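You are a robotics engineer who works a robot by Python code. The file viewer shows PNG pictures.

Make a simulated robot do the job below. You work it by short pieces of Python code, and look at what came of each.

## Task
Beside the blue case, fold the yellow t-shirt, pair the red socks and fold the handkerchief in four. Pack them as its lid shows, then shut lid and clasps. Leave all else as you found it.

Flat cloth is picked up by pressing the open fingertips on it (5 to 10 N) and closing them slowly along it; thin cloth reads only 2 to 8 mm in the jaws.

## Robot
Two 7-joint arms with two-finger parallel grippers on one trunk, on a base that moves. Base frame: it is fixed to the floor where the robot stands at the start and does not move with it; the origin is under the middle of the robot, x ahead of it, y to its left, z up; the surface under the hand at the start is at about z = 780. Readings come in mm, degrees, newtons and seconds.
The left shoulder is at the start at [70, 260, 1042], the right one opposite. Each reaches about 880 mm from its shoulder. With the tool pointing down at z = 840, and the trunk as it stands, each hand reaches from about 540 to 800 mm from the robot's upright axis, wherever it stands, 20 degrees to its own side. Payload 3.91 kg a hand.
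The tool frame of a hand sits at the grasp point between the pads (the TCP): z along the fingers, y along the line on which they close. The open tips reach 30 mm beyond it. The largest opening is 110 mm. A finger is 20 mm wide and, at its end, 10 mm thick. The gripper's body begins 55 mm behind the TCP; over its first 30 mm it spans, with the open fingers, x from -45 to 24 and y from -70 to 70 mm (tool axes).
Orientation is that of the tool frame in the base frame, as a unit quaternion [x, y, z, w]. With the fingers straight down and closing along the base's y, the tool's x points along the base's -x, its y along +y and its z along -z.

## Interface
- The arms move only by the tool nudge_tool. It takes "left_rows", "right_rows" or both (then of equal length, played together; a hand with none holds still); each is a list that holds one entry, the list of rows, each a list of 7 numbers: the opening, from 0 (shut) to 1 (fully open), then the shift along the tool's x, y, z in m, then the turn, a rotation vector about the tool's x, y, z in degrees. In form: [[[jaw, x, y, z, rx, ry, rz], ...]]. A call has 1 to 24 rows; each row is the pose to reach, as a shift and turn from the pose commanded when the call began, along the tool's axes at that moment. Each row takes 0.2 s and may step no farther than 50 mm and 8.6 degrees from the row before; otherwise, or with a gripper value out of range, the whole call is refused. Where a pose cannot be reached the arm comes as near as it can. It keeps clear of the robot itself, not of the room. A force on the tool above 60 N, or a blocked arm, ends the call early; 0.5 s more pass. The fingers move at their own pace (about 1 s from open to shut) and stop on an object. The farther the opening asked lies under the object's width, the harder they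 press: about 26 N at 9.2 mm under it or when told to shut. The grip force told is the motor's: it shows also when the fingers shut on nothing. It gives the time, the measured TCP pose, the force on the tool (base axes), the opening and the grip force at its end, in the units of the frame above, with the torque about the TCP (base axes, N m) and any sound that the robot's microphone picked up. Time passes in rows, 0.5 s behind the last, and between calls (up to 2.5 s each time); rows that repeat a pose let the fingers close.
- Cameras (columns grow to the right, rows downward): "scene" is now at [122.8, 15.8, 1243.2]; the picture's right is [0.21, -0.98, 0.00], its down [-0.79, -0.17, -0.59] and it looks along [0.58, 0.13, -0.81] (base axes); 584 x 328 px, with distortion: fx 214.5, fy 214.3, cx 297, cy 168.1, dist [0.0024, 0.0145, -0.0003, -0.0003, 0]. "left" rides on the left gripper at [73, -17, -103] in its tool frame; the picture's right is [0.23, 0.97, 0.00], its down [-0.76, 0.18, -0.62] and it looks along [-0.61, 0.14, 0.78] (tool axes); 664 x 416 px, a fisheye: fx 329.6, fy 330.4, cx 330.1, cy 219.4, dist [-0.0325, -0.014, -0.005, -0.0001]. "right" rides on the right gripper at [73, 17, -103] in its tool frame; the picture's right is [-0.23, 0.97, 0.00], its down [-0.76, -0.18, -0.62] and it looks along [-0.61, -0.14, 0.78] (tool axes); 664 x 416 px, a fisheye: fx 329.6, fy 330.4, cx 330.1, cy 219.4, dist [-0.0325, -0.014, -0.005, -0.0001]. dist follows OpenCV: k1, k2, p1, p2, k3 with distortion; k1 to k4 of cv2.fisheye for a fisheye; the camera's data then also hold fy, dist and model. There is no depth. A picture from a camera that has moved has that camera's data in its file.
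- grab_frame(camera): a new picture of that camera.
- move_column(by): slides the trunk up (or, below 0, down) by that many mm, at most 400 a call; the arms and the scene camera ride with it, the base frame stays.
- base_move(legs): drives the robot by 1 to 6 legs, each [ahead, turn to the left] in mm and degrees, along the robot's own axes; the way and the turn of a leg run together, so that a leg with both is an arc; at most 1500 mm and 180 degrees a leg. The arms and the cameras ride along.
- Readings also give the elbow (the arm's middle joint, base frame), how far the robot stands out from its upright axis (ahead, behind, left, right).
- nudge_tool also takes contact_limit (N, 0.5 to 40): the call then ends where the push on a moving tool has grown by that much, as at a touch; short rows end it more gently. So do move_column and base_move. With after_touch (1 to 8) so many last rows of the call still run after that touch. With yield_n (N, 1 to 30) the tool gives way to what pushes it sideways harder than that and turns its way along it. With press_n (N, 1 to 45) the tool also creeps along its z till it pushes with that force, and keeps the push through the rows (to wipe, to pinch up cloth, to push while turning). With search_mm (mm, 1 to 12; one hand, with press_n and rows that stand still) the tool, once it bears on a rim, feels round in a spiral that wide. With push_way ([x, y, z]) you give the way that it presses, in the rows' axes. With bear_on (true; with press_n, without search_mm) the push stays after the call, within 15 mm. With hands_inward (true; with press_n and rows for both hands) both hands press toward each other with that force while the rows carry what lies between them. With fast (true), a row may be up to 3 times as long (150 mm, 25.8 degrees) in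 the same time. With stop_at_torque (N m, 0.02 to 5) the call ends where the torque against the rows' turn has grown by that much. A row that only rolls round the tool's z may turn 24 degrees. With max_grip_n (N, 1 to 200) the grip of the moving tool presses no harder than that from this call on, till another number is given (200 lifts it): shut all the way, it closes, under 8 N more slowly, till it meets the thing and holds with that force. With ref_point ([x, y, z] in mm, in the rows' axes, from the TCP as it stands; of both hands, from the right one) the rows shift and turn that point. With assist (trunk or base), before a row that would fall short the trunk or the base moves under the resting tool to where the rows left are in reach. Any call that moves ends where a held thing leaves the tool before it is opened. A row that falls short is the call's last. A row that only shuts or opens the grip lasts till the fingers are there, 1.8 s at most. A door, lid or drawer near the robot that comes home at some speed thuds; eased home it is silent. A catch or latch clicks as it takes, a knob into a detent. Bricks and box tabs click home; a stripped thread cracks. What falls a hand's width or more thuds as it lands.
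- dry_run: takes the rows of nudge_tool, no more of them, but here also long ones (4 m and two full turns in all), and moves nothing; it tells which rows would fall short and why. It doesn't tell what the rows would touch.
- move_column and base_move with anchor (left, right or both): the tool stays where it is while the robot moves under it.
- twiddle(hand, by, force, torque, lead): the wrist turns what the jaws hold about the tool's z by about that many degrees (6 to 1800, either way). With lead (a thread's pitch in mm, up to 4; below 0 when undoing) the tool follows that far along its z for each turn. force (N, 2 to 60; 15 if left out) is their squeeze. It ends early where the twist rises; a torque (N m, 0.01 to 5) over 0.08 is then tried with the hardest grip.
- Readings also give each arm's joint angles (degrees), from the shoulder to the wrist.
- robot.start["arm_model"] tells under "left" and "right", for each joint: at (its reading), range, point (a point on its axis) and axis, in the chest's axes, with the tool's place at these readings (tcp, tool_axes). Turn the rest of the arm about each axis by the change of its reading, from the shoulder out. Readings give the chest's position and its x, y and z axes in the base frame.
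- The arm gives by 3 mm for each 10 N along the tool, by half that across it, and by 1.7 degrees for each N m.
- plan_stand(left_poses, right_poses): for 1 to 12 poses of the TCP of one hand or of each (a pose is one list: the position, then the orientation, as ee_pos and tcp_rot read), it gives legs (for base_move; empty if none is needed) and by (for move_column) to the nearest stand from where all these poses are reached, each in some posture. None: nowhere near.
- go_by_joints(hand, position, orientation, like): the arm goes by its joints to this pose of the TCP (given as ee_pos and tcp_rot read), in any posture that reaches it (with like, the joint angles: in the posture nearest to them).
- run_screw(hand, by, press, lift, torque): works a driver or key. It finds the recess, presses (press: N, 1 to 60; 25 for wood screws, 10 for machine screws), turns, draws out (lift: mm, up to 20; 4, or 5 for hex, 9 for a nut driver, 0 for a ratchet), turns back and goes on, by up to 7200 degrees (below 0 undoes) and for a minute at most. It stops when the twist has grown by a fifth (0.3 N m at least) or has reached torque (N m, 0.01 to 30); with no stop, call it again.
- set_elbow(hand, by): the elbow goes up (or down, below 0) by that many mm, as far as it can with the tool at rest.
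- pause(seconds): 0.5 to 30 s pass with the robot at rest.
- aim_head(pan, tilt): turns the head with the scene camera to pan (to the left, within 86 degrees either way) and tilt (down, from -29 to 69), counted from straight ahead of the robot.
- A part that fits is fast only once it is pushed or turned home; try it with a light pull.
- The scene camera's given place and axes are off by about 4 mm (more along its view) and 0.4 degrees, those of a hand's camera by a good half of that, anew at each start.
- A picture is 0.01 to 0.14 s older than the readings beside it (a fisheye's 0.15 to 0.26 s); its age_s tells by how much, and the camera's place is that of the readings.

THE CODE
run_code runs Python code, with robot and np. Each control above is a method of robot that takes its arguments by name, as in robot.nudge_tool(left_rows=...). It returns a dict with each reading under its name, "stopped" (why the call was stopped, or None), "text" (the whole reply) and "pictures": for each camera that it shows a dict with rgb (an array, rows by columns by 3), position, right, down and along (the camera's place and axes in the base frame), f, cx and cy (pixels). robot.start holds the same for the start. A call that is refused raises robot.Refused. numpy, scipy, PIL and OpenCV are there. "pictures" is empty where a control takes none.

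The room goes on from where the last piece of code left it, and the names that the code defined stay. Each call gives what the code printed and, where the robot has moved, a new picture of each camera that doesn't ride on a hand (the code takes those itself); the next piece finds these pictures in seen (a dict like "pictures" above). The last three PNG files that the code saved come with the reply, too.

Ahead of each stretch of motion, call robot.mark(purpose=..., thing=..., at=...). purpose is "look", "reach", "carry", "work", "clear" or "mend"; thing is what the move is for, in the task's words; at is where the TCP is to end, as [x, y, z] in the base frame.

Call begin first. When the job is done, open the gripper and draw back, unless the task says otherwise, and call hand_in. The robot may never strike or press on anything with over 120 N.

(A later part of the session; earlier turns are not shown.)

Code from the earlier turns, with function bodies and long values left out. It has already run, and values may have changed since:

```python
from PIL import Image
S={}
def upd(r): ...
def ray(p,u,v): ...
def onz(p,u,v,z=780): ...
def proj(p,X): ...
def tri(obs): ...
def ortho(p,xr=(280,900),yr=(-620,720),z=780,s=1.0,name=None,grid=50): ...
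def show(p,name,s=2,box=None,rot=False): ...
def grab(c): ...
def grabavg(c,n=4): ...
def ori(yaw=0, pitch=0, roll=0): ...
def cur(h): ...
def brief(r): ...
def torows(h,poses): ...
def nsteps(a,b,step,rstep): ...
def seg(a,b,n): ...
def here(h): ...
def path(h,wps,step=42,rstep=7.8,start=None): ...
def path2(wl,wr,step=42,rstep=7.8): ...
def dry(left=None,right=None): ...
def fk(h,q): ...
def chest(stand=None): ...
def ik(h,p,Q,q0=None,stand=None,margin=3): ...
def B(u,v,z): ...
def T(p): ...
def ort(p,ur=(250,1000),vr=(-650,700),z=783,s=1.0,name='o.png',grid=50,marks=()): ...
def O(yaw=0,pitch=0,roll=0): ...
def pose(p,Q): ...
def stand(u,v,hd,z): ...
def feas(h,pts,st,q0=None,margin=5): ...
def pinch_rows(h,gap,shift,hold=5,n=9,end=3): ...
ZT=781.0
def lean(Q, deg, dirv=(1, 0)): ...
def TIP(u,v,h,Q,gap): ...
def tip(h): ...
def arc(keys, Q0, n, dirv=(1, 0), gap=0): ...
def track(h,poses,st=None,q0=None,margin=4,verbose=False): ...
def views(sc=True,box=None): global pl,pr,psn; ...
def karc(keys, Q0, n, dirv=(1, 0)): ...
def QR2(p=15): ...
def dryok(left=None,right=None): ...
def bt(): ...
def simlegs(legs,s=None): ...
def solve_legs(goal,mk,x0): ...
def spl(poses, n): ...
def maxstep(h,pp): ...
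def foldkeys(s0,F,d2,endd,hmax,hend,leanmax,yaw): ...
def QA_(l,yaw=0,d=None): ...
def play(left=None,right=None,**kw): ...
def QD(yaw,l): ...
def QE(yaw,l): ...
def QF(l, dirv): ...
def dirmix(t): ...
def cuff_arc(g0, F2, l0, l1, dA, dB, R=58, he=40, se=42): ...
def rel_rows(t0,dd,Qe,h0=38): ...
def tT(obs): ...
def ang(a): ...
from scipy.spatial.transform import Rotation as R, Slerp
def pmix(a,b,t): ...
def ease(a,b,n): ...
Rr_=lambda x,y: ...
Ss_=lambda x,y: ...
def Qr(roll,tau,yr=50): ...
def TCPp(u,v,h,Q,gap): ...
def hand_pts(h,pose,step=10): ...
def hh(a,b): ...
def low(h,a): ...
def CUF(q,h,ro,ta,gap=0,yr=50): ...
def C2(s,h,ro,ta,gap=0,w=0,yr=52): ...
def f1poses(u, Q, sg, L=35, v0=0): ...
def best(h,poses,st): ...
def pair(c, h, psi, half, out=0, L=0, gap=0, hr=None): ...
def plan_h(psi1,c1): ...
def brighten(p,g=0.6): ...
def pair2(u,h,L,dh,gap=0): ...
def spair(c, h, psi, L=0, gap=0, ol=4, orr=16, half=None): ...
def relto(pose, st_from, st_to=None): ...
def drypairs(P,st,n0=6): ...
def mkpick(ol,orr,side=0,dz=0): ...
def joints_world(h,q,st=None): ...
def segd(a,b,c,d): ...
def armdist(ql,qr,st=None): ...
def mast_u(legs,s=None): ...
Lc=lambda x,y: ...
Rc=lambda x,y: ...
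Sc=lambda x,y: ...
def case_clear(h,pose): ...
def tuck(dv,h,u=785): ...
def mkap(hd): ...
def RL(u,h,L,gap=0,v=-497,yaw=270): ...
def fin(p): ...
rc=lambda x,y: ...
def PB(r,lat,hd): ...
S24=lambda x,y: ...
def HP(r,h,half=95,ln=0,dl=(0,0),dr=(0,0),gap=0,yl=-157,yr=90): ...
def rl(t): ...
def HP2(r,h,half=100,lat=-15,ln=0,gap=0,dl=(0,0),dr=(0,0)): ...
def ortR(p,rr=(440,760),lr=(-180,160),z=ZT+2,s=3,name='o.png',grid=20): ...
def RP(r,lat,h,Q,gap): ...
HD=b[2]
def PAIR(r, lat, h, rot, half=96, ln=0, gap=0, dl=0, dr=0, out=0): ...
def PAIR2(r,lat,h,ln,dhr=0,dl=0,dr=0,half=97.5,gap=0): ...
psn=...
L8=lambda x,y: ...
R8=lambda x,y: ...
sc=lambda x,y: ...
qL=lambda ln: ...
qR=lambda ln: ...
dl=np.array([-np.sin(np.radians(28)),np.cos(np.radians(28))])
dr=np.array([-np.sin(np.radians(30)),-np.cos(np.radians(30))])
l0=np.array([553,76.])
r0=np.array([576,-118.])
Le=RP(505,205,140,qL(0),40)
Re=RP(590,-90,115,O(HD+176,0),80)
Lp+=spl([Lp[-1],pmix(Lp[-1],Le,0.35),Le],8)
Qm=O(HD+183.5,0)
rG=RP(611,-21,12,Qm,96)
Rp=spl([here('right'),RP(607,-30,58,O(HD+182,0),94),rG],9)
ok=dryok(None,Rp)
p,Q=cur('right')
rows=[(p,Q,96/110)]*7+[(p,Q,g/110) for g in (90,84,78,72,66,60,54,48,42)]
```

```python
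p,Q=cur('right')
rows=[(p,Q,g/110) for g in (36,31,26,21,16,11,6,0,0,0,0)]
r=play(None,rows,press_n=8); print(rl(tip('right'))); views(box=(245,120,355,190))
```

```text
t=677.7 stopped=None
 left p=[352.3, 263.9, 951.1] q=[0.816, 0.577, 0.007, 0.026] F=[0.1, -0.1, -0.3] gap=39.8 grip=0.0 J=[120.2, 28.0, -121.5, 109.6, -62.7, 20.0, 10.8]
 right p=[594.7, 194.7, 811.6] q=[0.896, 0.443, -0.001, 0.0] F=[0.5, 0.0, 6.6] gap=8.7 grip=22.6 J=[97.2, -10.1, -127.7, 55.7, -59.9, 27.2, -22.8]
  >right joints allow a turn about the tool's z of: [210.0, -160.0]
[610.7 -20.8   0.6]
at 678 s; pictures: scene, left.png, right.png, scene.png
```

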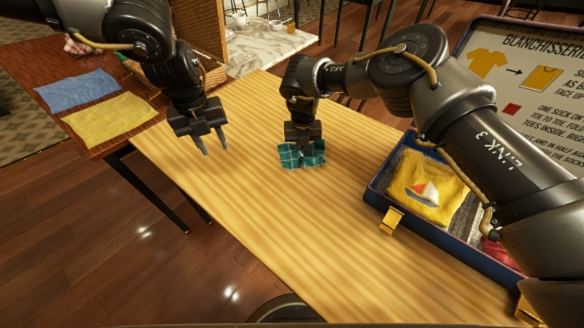

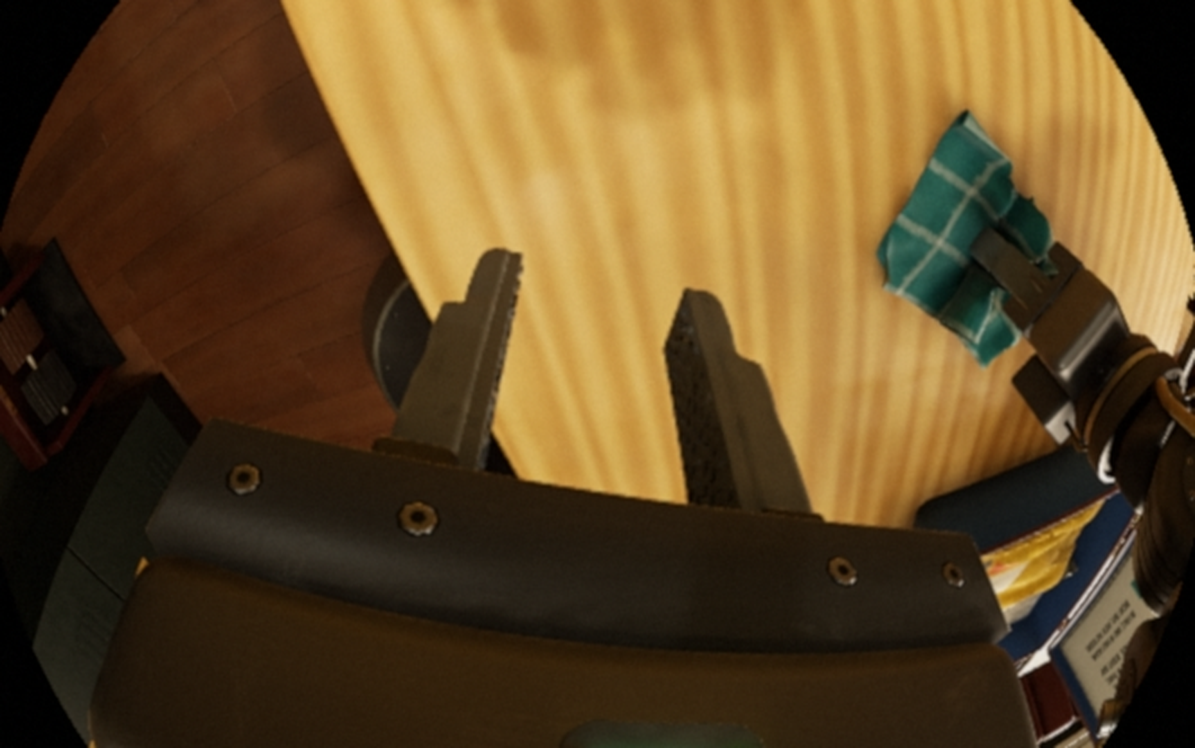

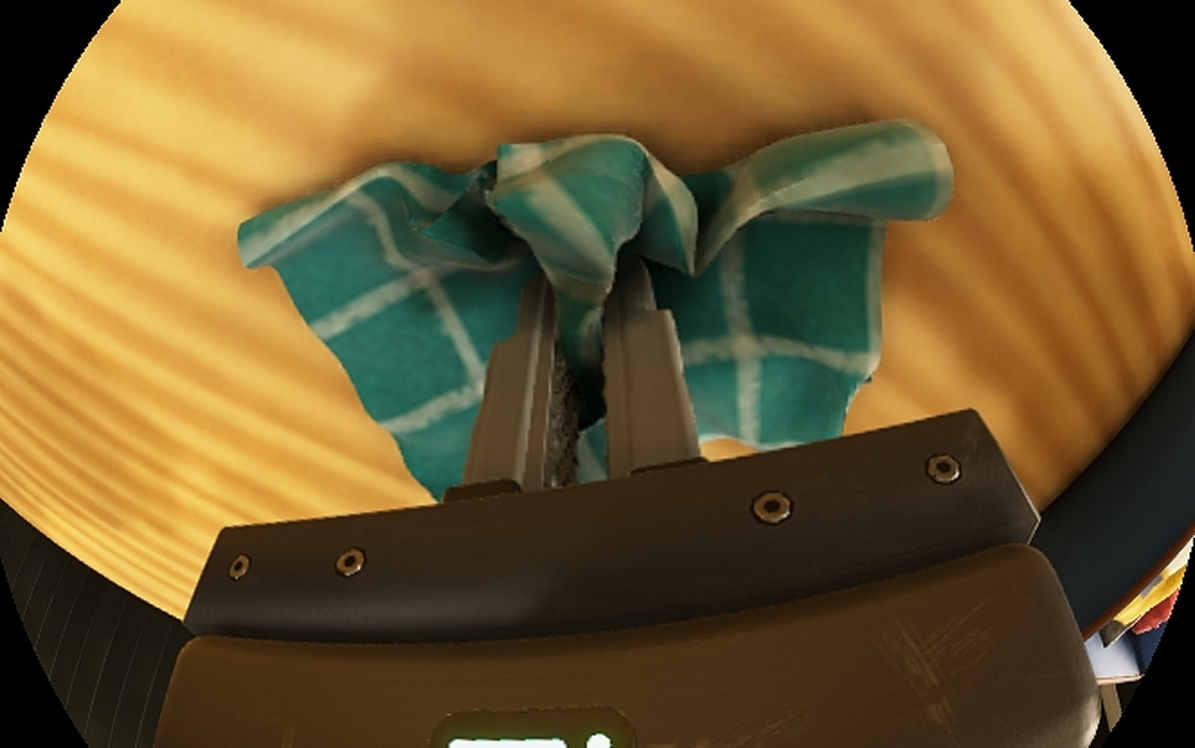

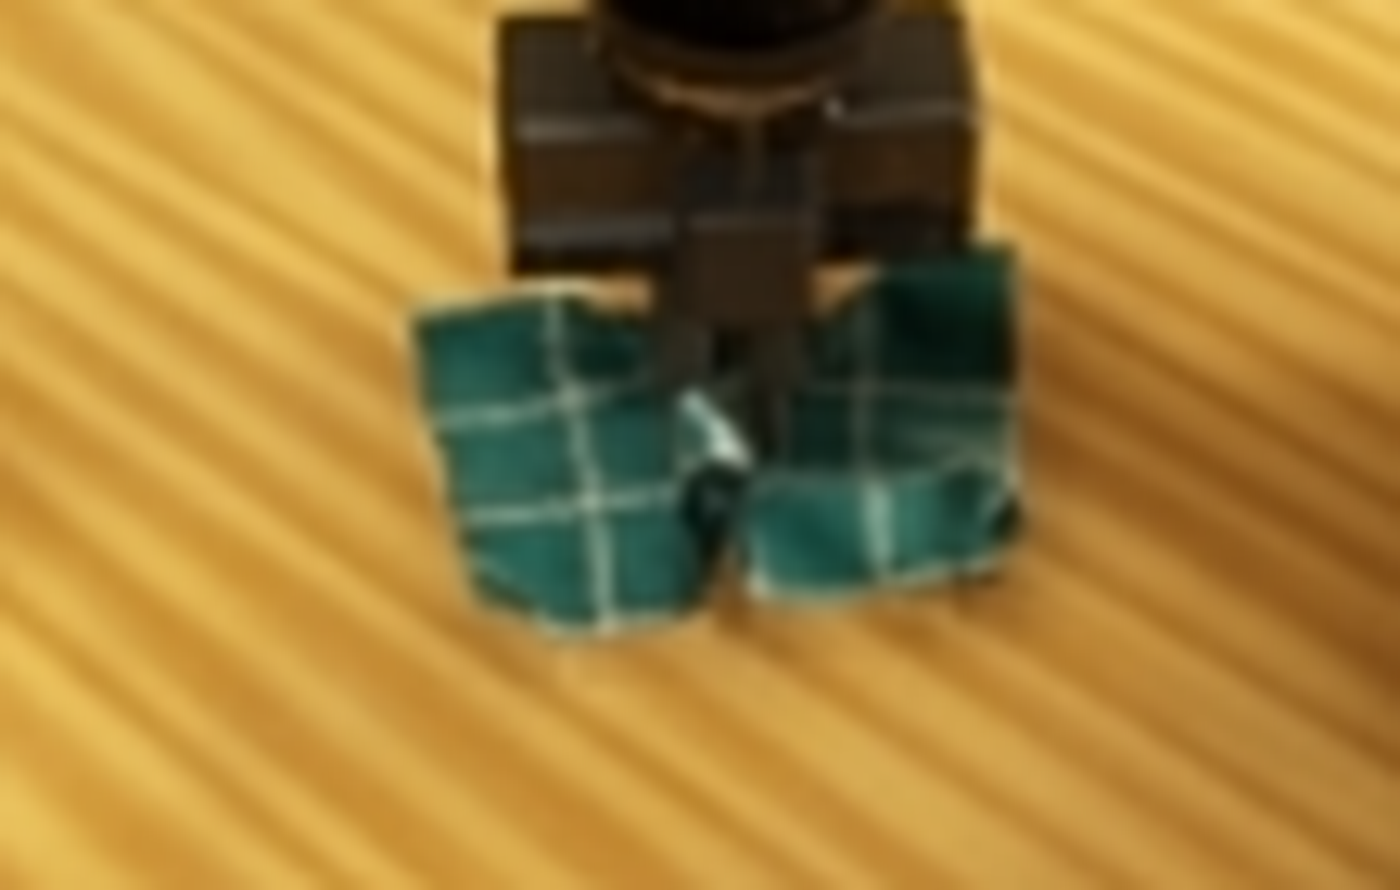

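```python
prA=grab('right')
Rp=[RP(611,-21,h,Qm,0) for h in (2,5,10,18,28,39,50,59,66)]
robot.mark(purpose='work',thing='handkerchief',at=[round(float(x)) for x in Rp[-1][0]])
r=play(None,Rp); print(rl(tip('right'))); views(box=(255,105,345,180)); prB=grab('right')
p,Q=cur('right')
print([(d,np.round(proj(prB,p+Q.apply([10,0,30-d]))*1.8)) for d in (0,10,20,30,40,50)])
print([(d,np.round(proj(prB,p+Q.apply([-10,0,30-d]))*1.8)) for d in (0,10,20,30,40,50)])
```

```text
t=679.9 stopped=None
 left p=[352.6, 264.2, 950.9] q=[0.816, 0.577, 0.007, 0.026] F=[0.0, -0.2, -0.3] gap=39.8 grip=0.2 J=[120.2, 28.0, -121.5, 109.6, -62.7, 20.0, 10.8]
 right p=[594.8, 194.7, 873.2] q=[0.896, 0.443, -0.003, 0.0] F=[0.0, -0.1, -0.1] gap=8.4 grip=22.1 J=[103.7, -9.0, -125.0, 58.7, -63.8, 30.7, -23.0]
  >right joints allow a turn about the tool's z of: [210.0, -170.0]
[610.6 -20.8  62.2]
[(0, array([586., 265.])), (10, array([586., 284.])), (20, array([585., 305.])), (30, array([584., 330.])), (40, array([584., 358.])), (50, array([583., 390.]))]
[(0, array([604., 331.])), (10, array([604., 353.])), (20, array([605., 377.])), (30, array([605., 403.])), (40, array([606., 433.])), (50, array([607., 467.]))]
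at 680 s; pictures: scene, left.png, right.png, scene.png
```

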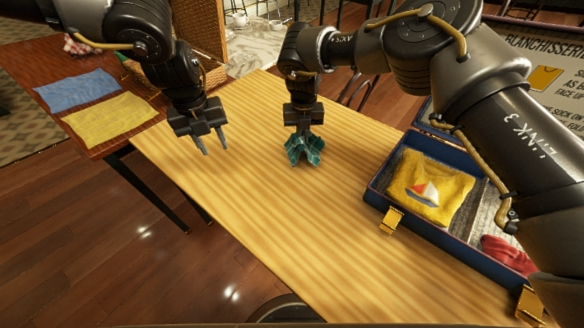

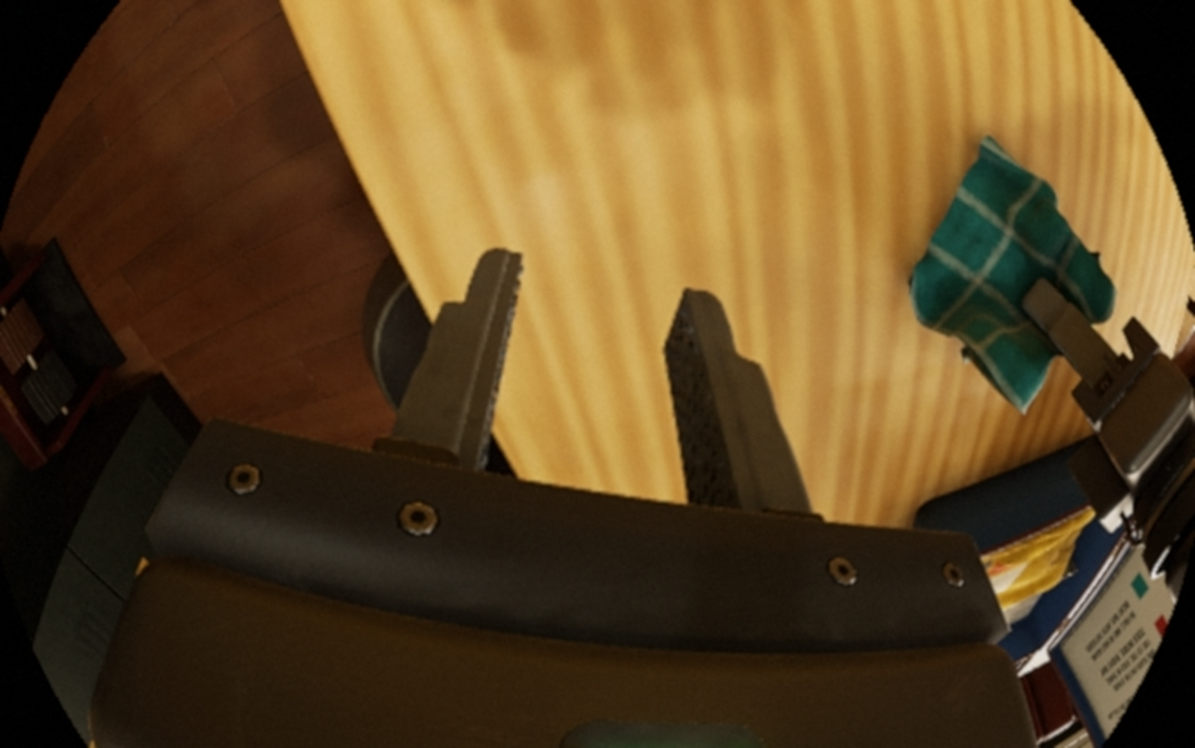

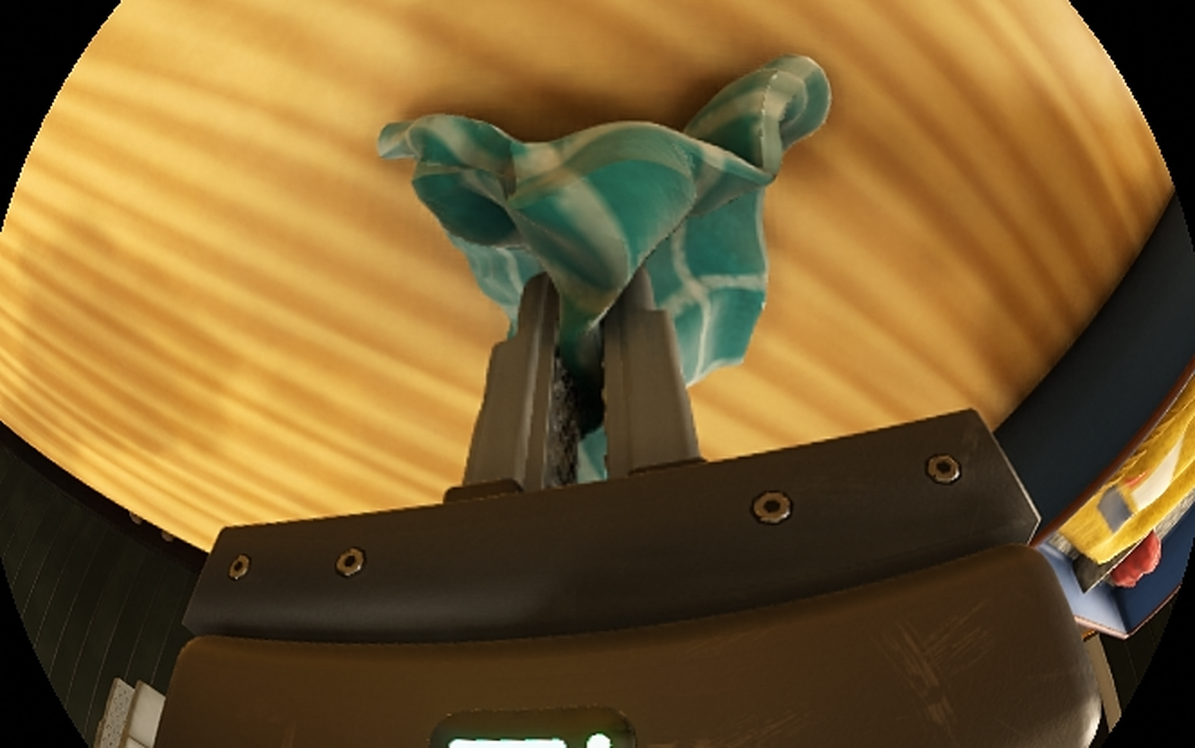

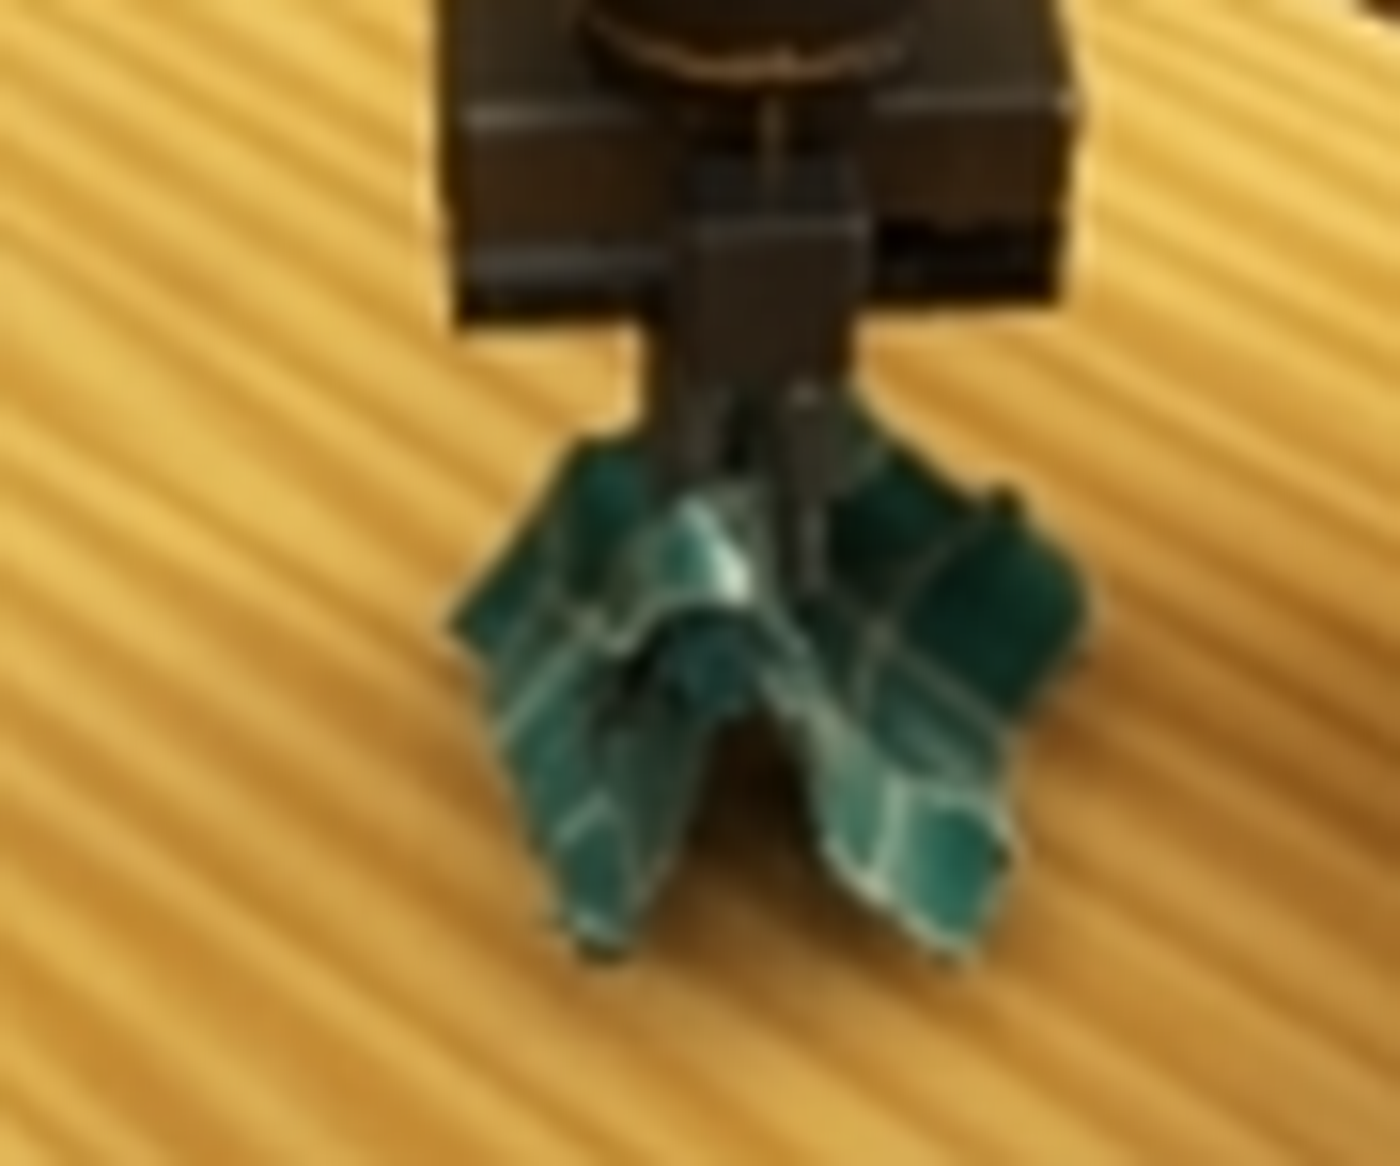

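```python
r=upd(robot.pause(seconds=8)); print(S['right_finger_gap'],S['right_gripper_force'])
prC=grab('right')
im=np.hstack([q['rgb'][40:280,220:440] for q in (prB,prC)])
Image.fromarray(im).resize((1320,720),Image.LANCZOS).save('right.png')
psn=grabavg('scene',6); show(psn,'scene.png',14,box=(255,105,345,180))
```

```text
8.4 22.1
at 688 s; pictures: scene, right.png, scene.png
```

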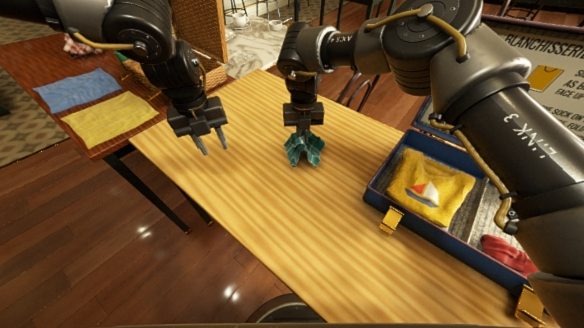

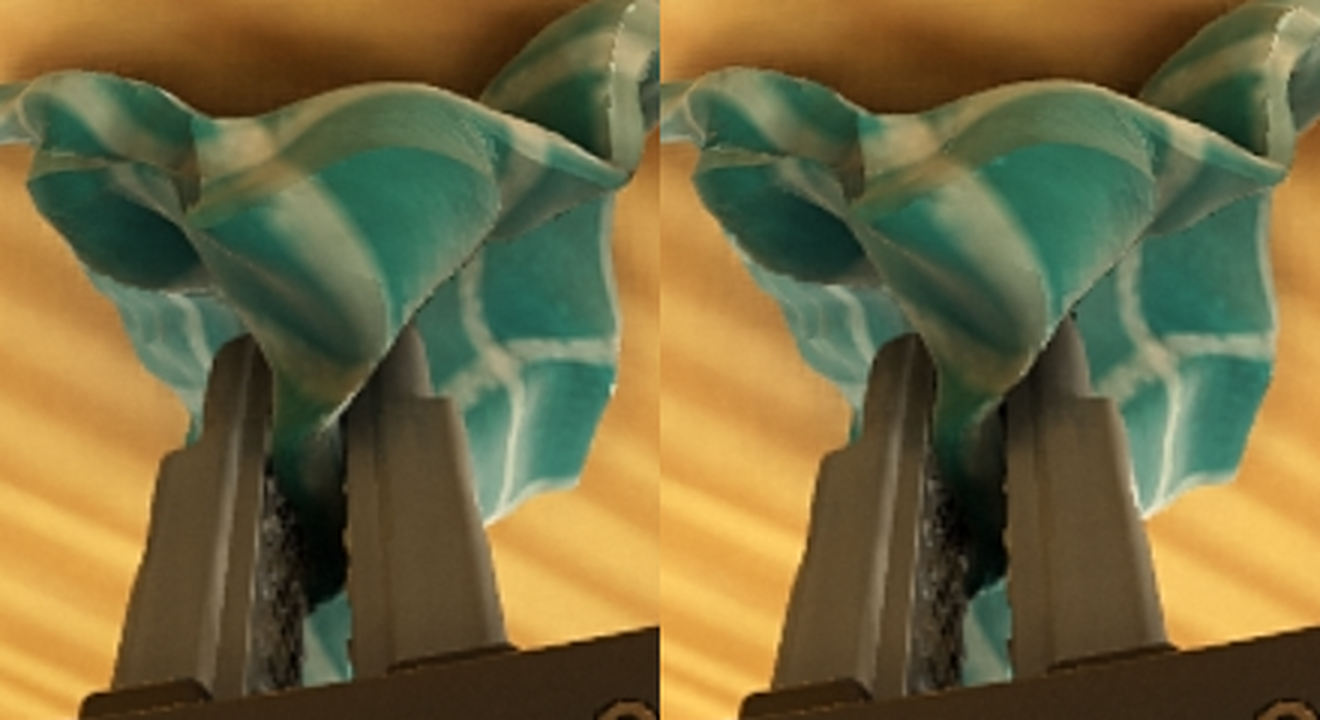

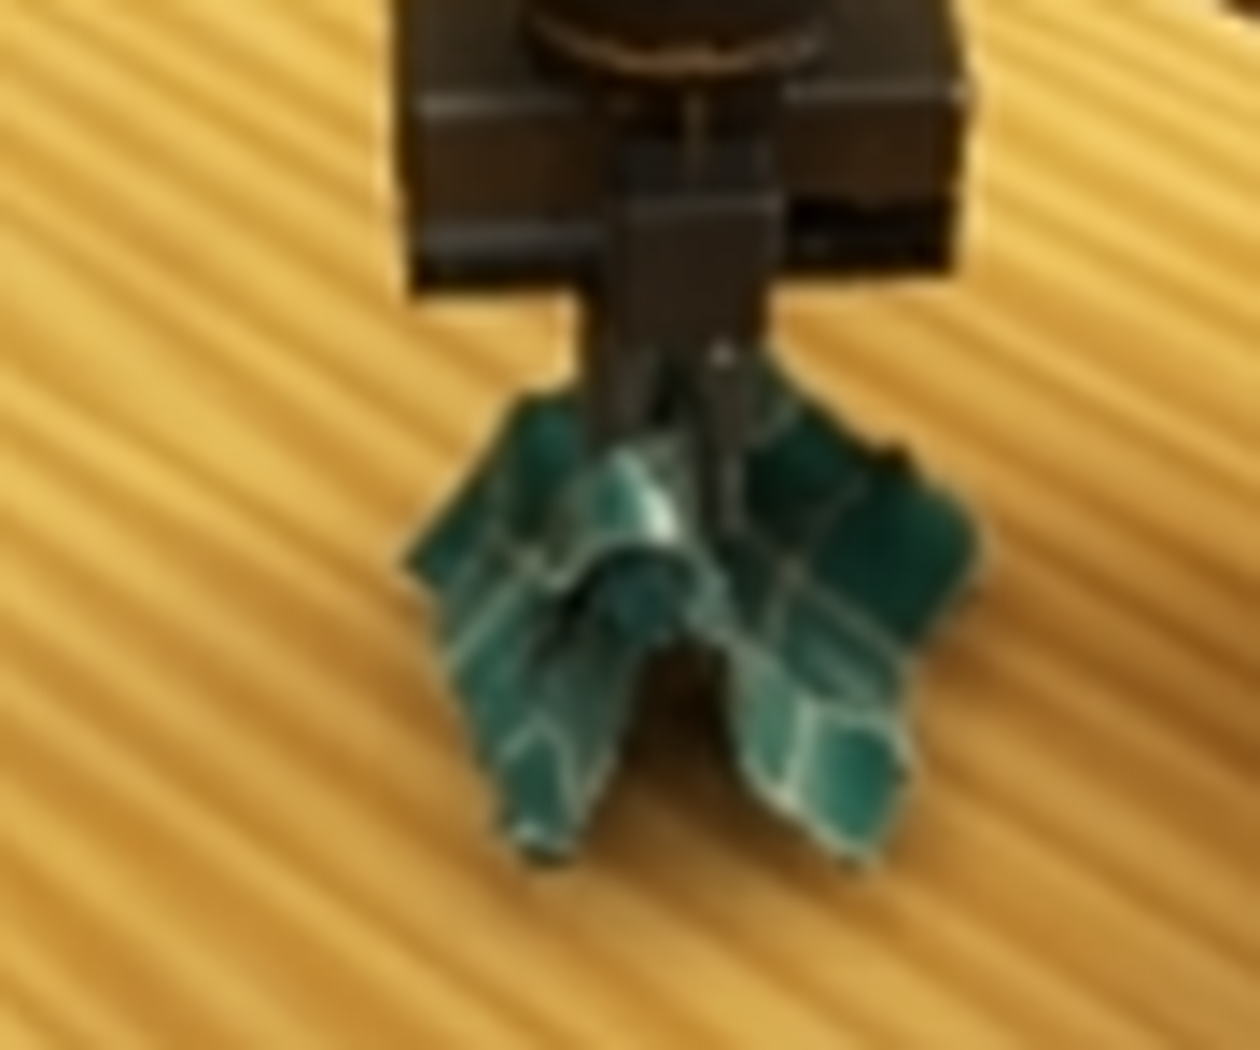

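```python
W=[here('right'),RP(614,-23,88,O(HD+200,0),0),RP(625,-28,98,lean(O(HD+245,0),4,ang(HD+194)),0),RP(635,-32,100,lean(O(HD+284,0),10,ang(HD+194)),0)]
Rp=[(p,q,0) for p,q,_ in spl(W,19)]
ok=dryok(None,Rp); print(ok,min(round(hh(here('left'),y)) for y in Rp))
if ok[0]:
    robot.mark(purpose='carry',thing='handkerchief',at=[round(float(x)) for x in Rp[-1][0]])
    r=play(None,Rp); print(rl(tip('right'))); views(box=(255,95,355,175))
```

```text
(True, '') 108
t=692.4 stopped=None
 left p=[352.5, 264.3, 950.8] q=[0.816, 0.577, 0.007, 0.026] F=[0.0, -0.3, -0.2] gap=39.8 grip=0.1 J=[120.2, 28.0, -121.5, 109.6, -62.8, 20.0, 10.8]
 right p=[616.6, 200.6, 911.1] q=[0.23, 0.969, 0.086, 0.022] F=[-0.1, -0.7, -0.3] gap=3.3 grip=8.6 J=[111.6, -4.0, -128.2, 72.2, -52.9, 22.8, -113.8]
  >right joints allow a turn about the tool's z of: [300.0, -70.0]
[634.7 -32.3 100.6]
at 693 s; pictures: scene, left.png, right.png, scene.png
```

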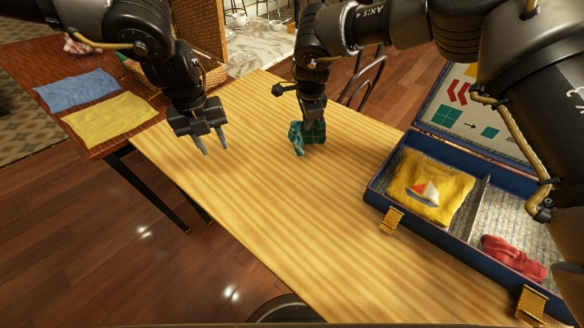

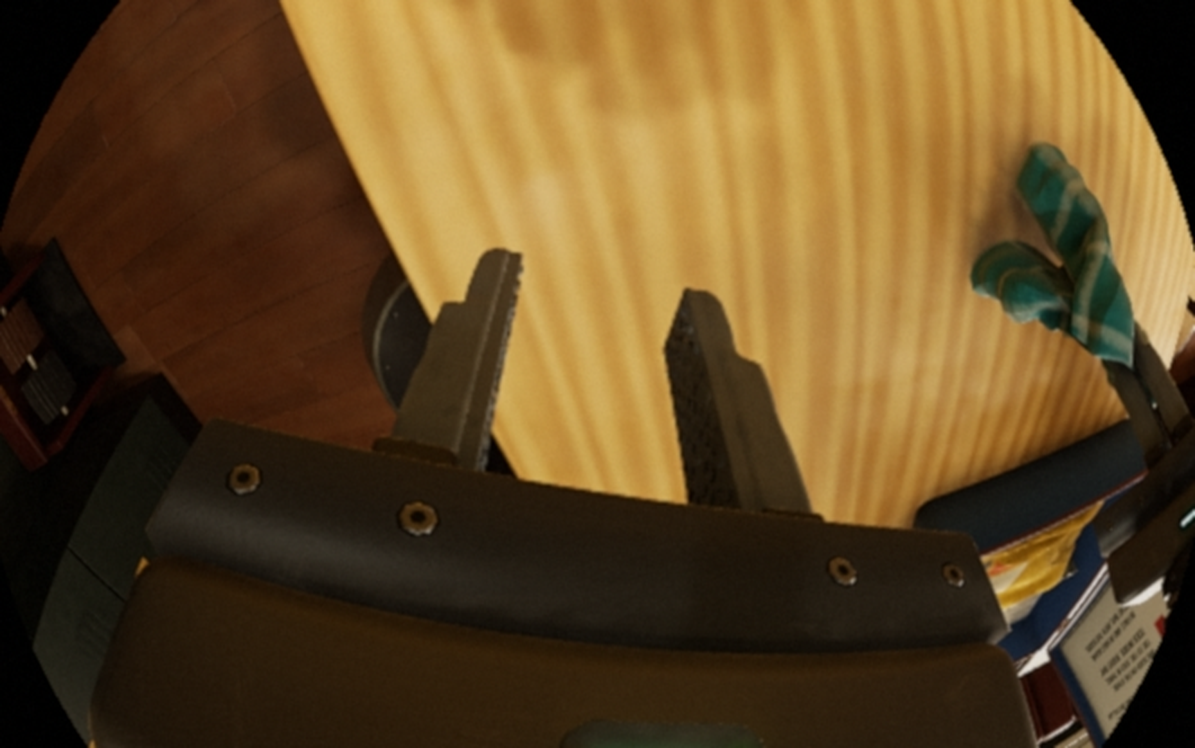

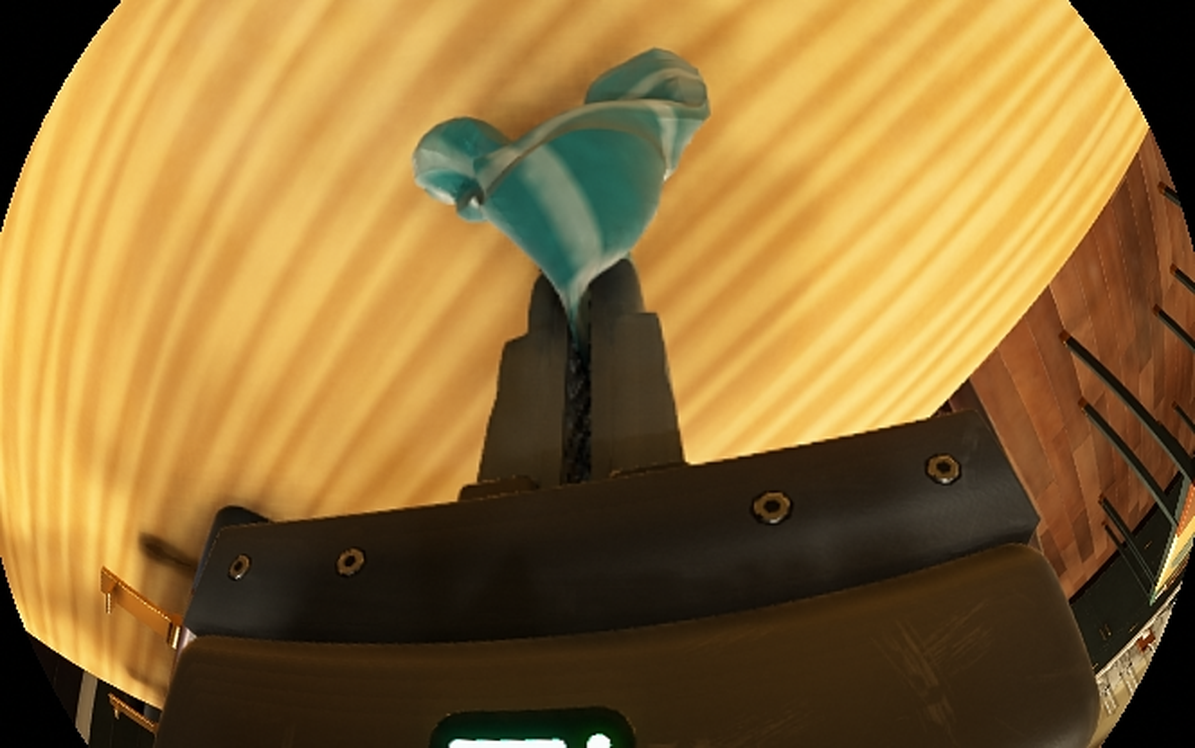

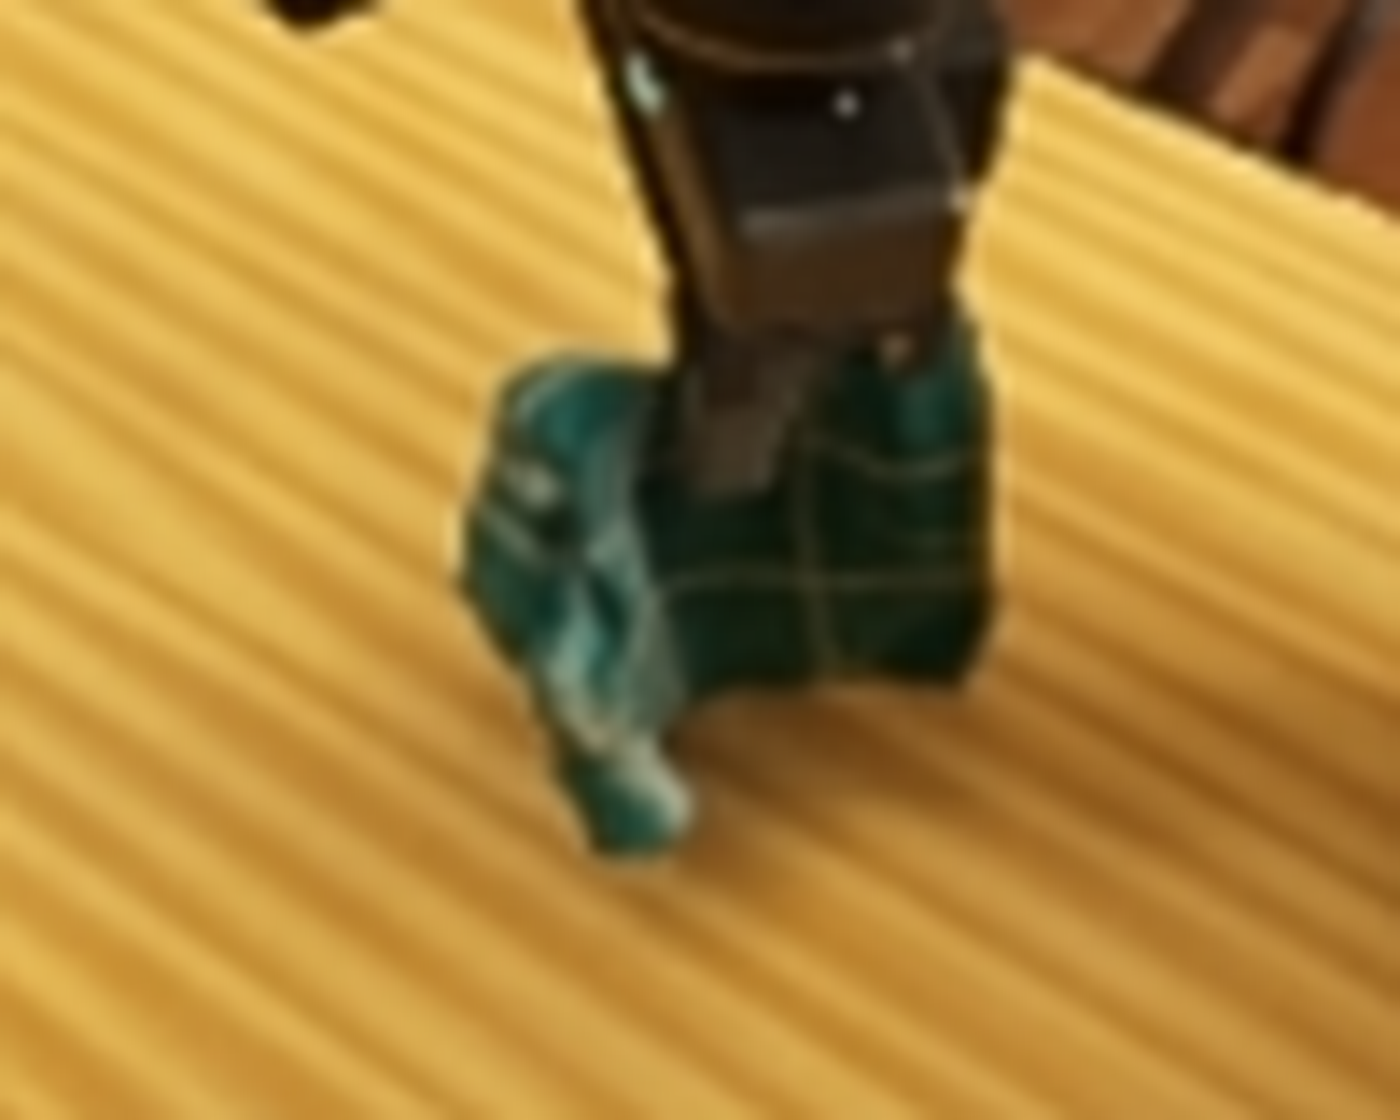

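```python
pl=grabavg('left',6); pr=grab('right'); psn=grabavg('scene',10)
show(brighten(pl,0.7),'left.png',6,box=(520,60,664,230)); show(brighten(pr,0.8),'right.png',5,box=(210,10,420,200)); show(brighten(psn,0.55),'scene.png',22,box=(280,112,335,162))
def fin(X):
    d=np.array(X)-tip('right'); return np.round(R.from_euler('z',-14-HD,degrees=True).apply(d))
sc=lambda x,y:(psn,255+x/14-.5,95+y/14-.5)
for nm,o in [('nearlobe',[L8(975,275),sc(625,855),R8(418,160)]),('farlobe',[L8(1040,145),R8(655,50)]),('centre',[L8(1100,355),R8(495,175),sc(530,480)])]:
    X,e=tT(o); print(nm,fin(X),e)
```

```text
nearlobe [-39.  35. -78.] [array([-0.5,  3.8]), array([-0.3,  0.4]), array([ 6.5, -2.2])]
farlobe [ 50.  51. -72.] [array([-2. ,  2.3]), array([ 5.8, -0.6])]
centre [-14.  47.  26.] [array([-3.3, -1.8]), array([-3.8, -1.4]), array([ 0.7, -1.4])]
at 693 s; pictures: left.png, right.png, scene.png
```

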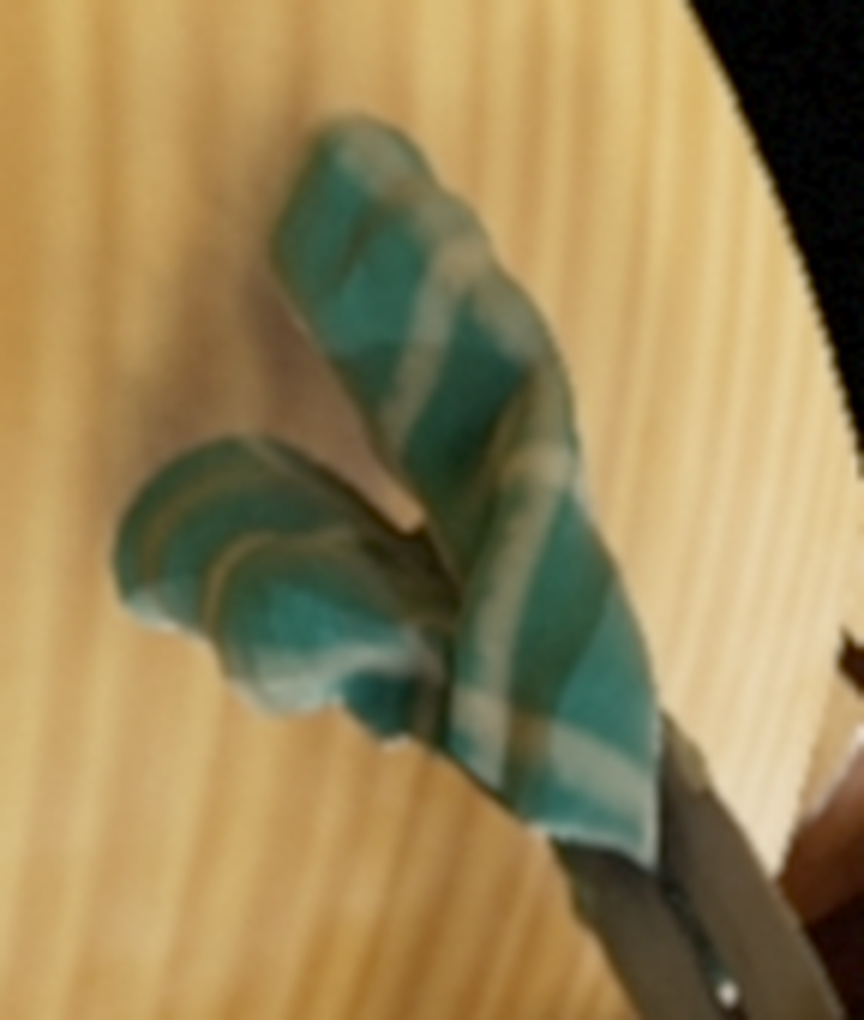

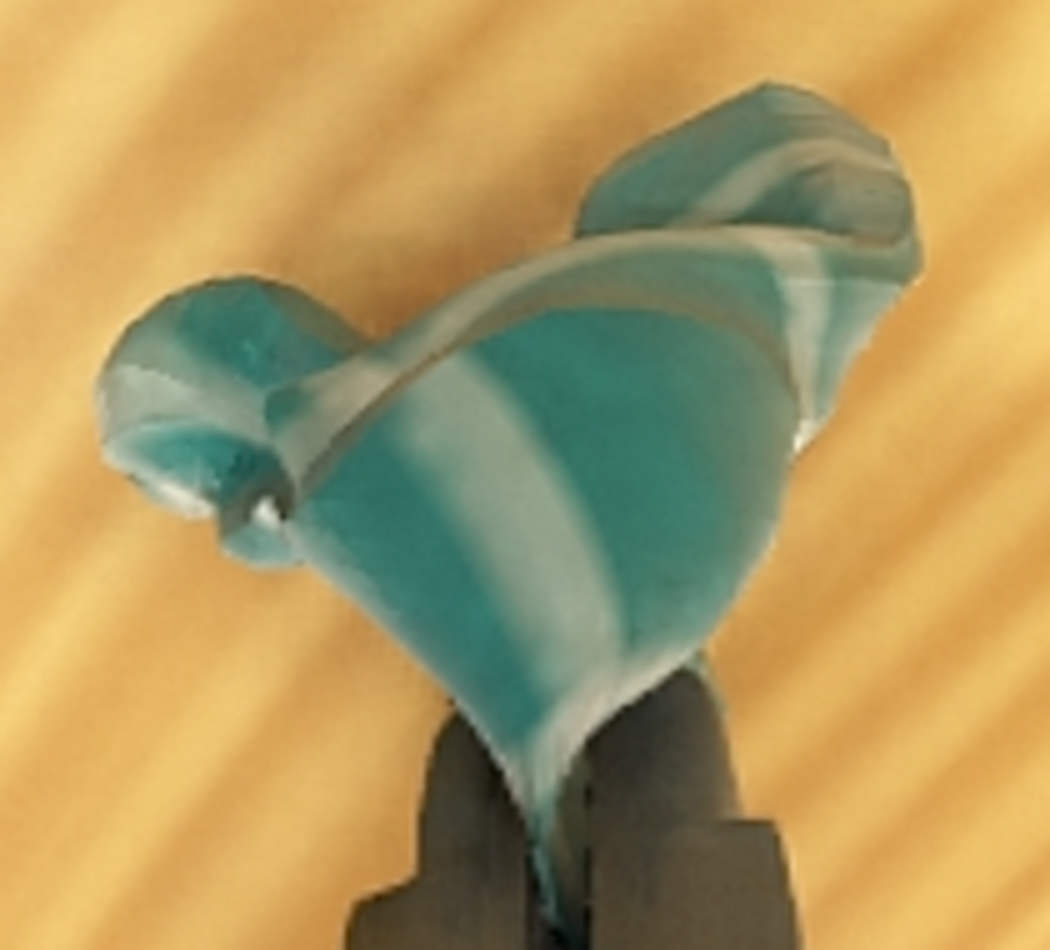

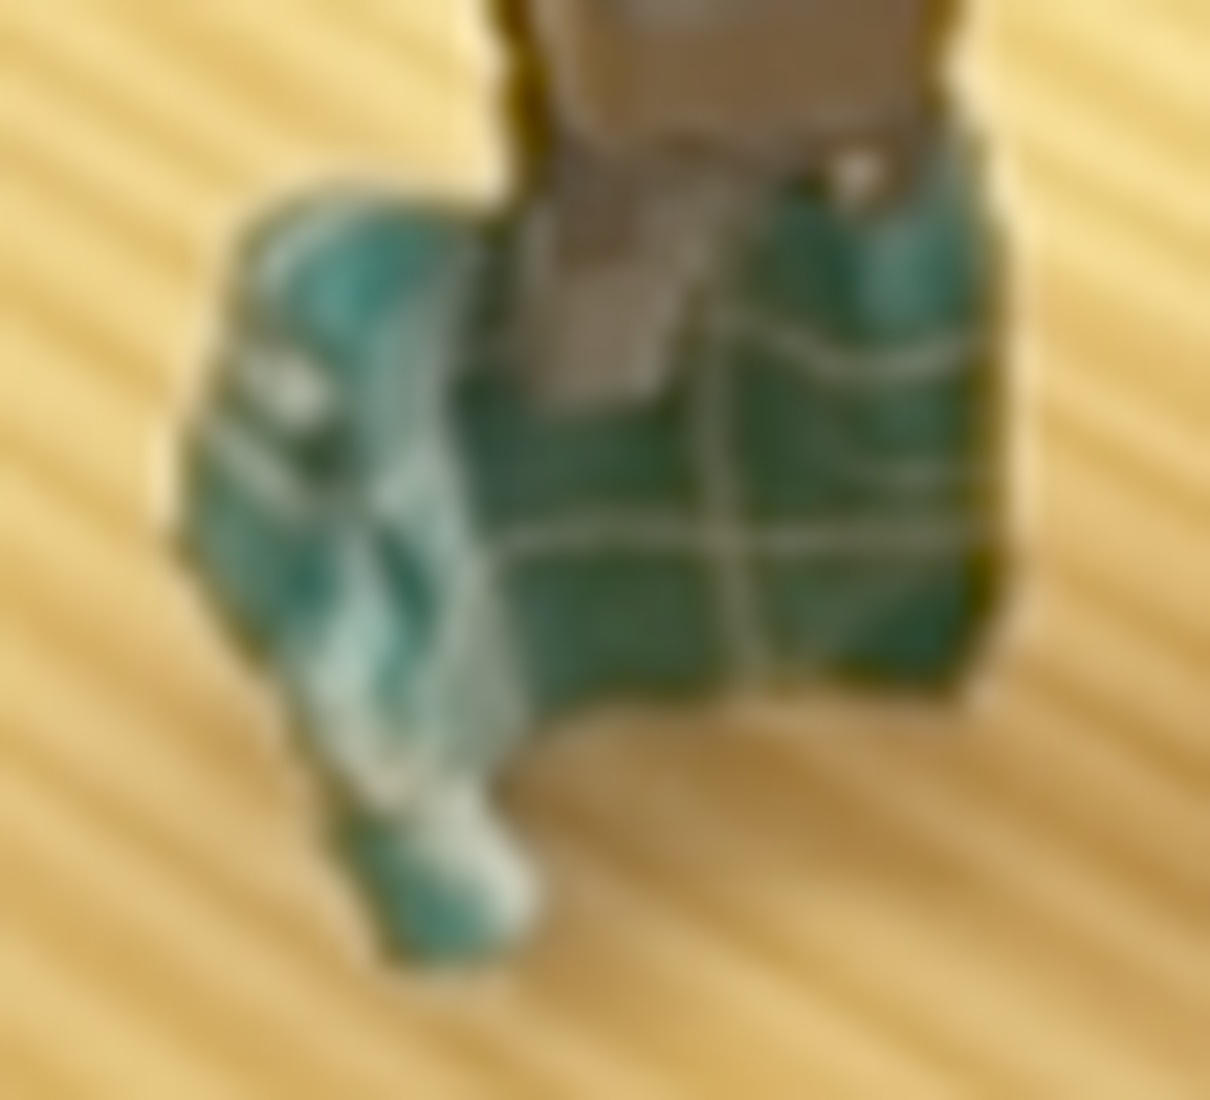

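```python
b=bt(); HB=-14; stB=(b[0],b[1],HB)
rW=RL(800,192,24,v=-470); bW=relto(rW,stB)
Rp=ease(here('right'),bW,9)
ok=dryok(None,Rp); print(ok,min(round(hh(here('left'),y)) for y in Rp))
if ok[0]:
    robot.mark(purpose='carry',thing='handkerchief',at=[round(float(x)) for x in rW[0]])
    r=play(None,Rp)
    if not r['stopped'] and S['right_finger_gap']>2.7:
        r=upd(robot.base_move(legs=[[0,HB-bt()[2]]])); brief(r); print(bt(),tip('left'),tip('right'))
    views()
```

```text
(True, '') 109
t=695.6 stopped=None
 left p=[352.6, 264.3, 950.8] q=[0.816, 0.577, 0.007, 0.026] F=[0.2, -0.3, -0.4] gap=39.8 grip=0.0 J=[120.2, 28.0, -121.5, 109.6, -62.8, 20.0, 10.8]
 right p=[644.5, 245.4, 1000.1] q=[0.228, 0.951, 0.203, 0.049] F=[-0.1, -0.2, -0.1] gap=3.3 grip=9.3 J=[118.2, -3.0, -126.5, 69.7, -50.6, 17.7, -114.8]
  >right joints allow a turn about the tool's z of: [310.0, -70.0]
t=698.6 stopped=None
 left p=[698.4, -75.3, 950.9] q=[0.987, 0.157, -0.005, 0.026] F=[-0.2, -0.2, -0.4] gap=39.8 grip=0.1 J=[120.2, 28.0, -121.4, 109.5, -62.8, 20.0, 10.7]
 right p=[861.1, -317.9, 1000.2] q=[0.625, 0.752, 0.161, 0.133] F=[-0.6, -0.1, 0.0] gap=3.1 grip=8.2 J=[118.2, -3.0, -126.5, 69.7, -50.6, 17.7, -114.8]
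[ 133.4 -285.8  -13.2] [ 674.4 -197.   139.9] [ 805.1 -462.4  191.8]
at 699 s; pictures: scene, left.png, right.png, scene.png
```

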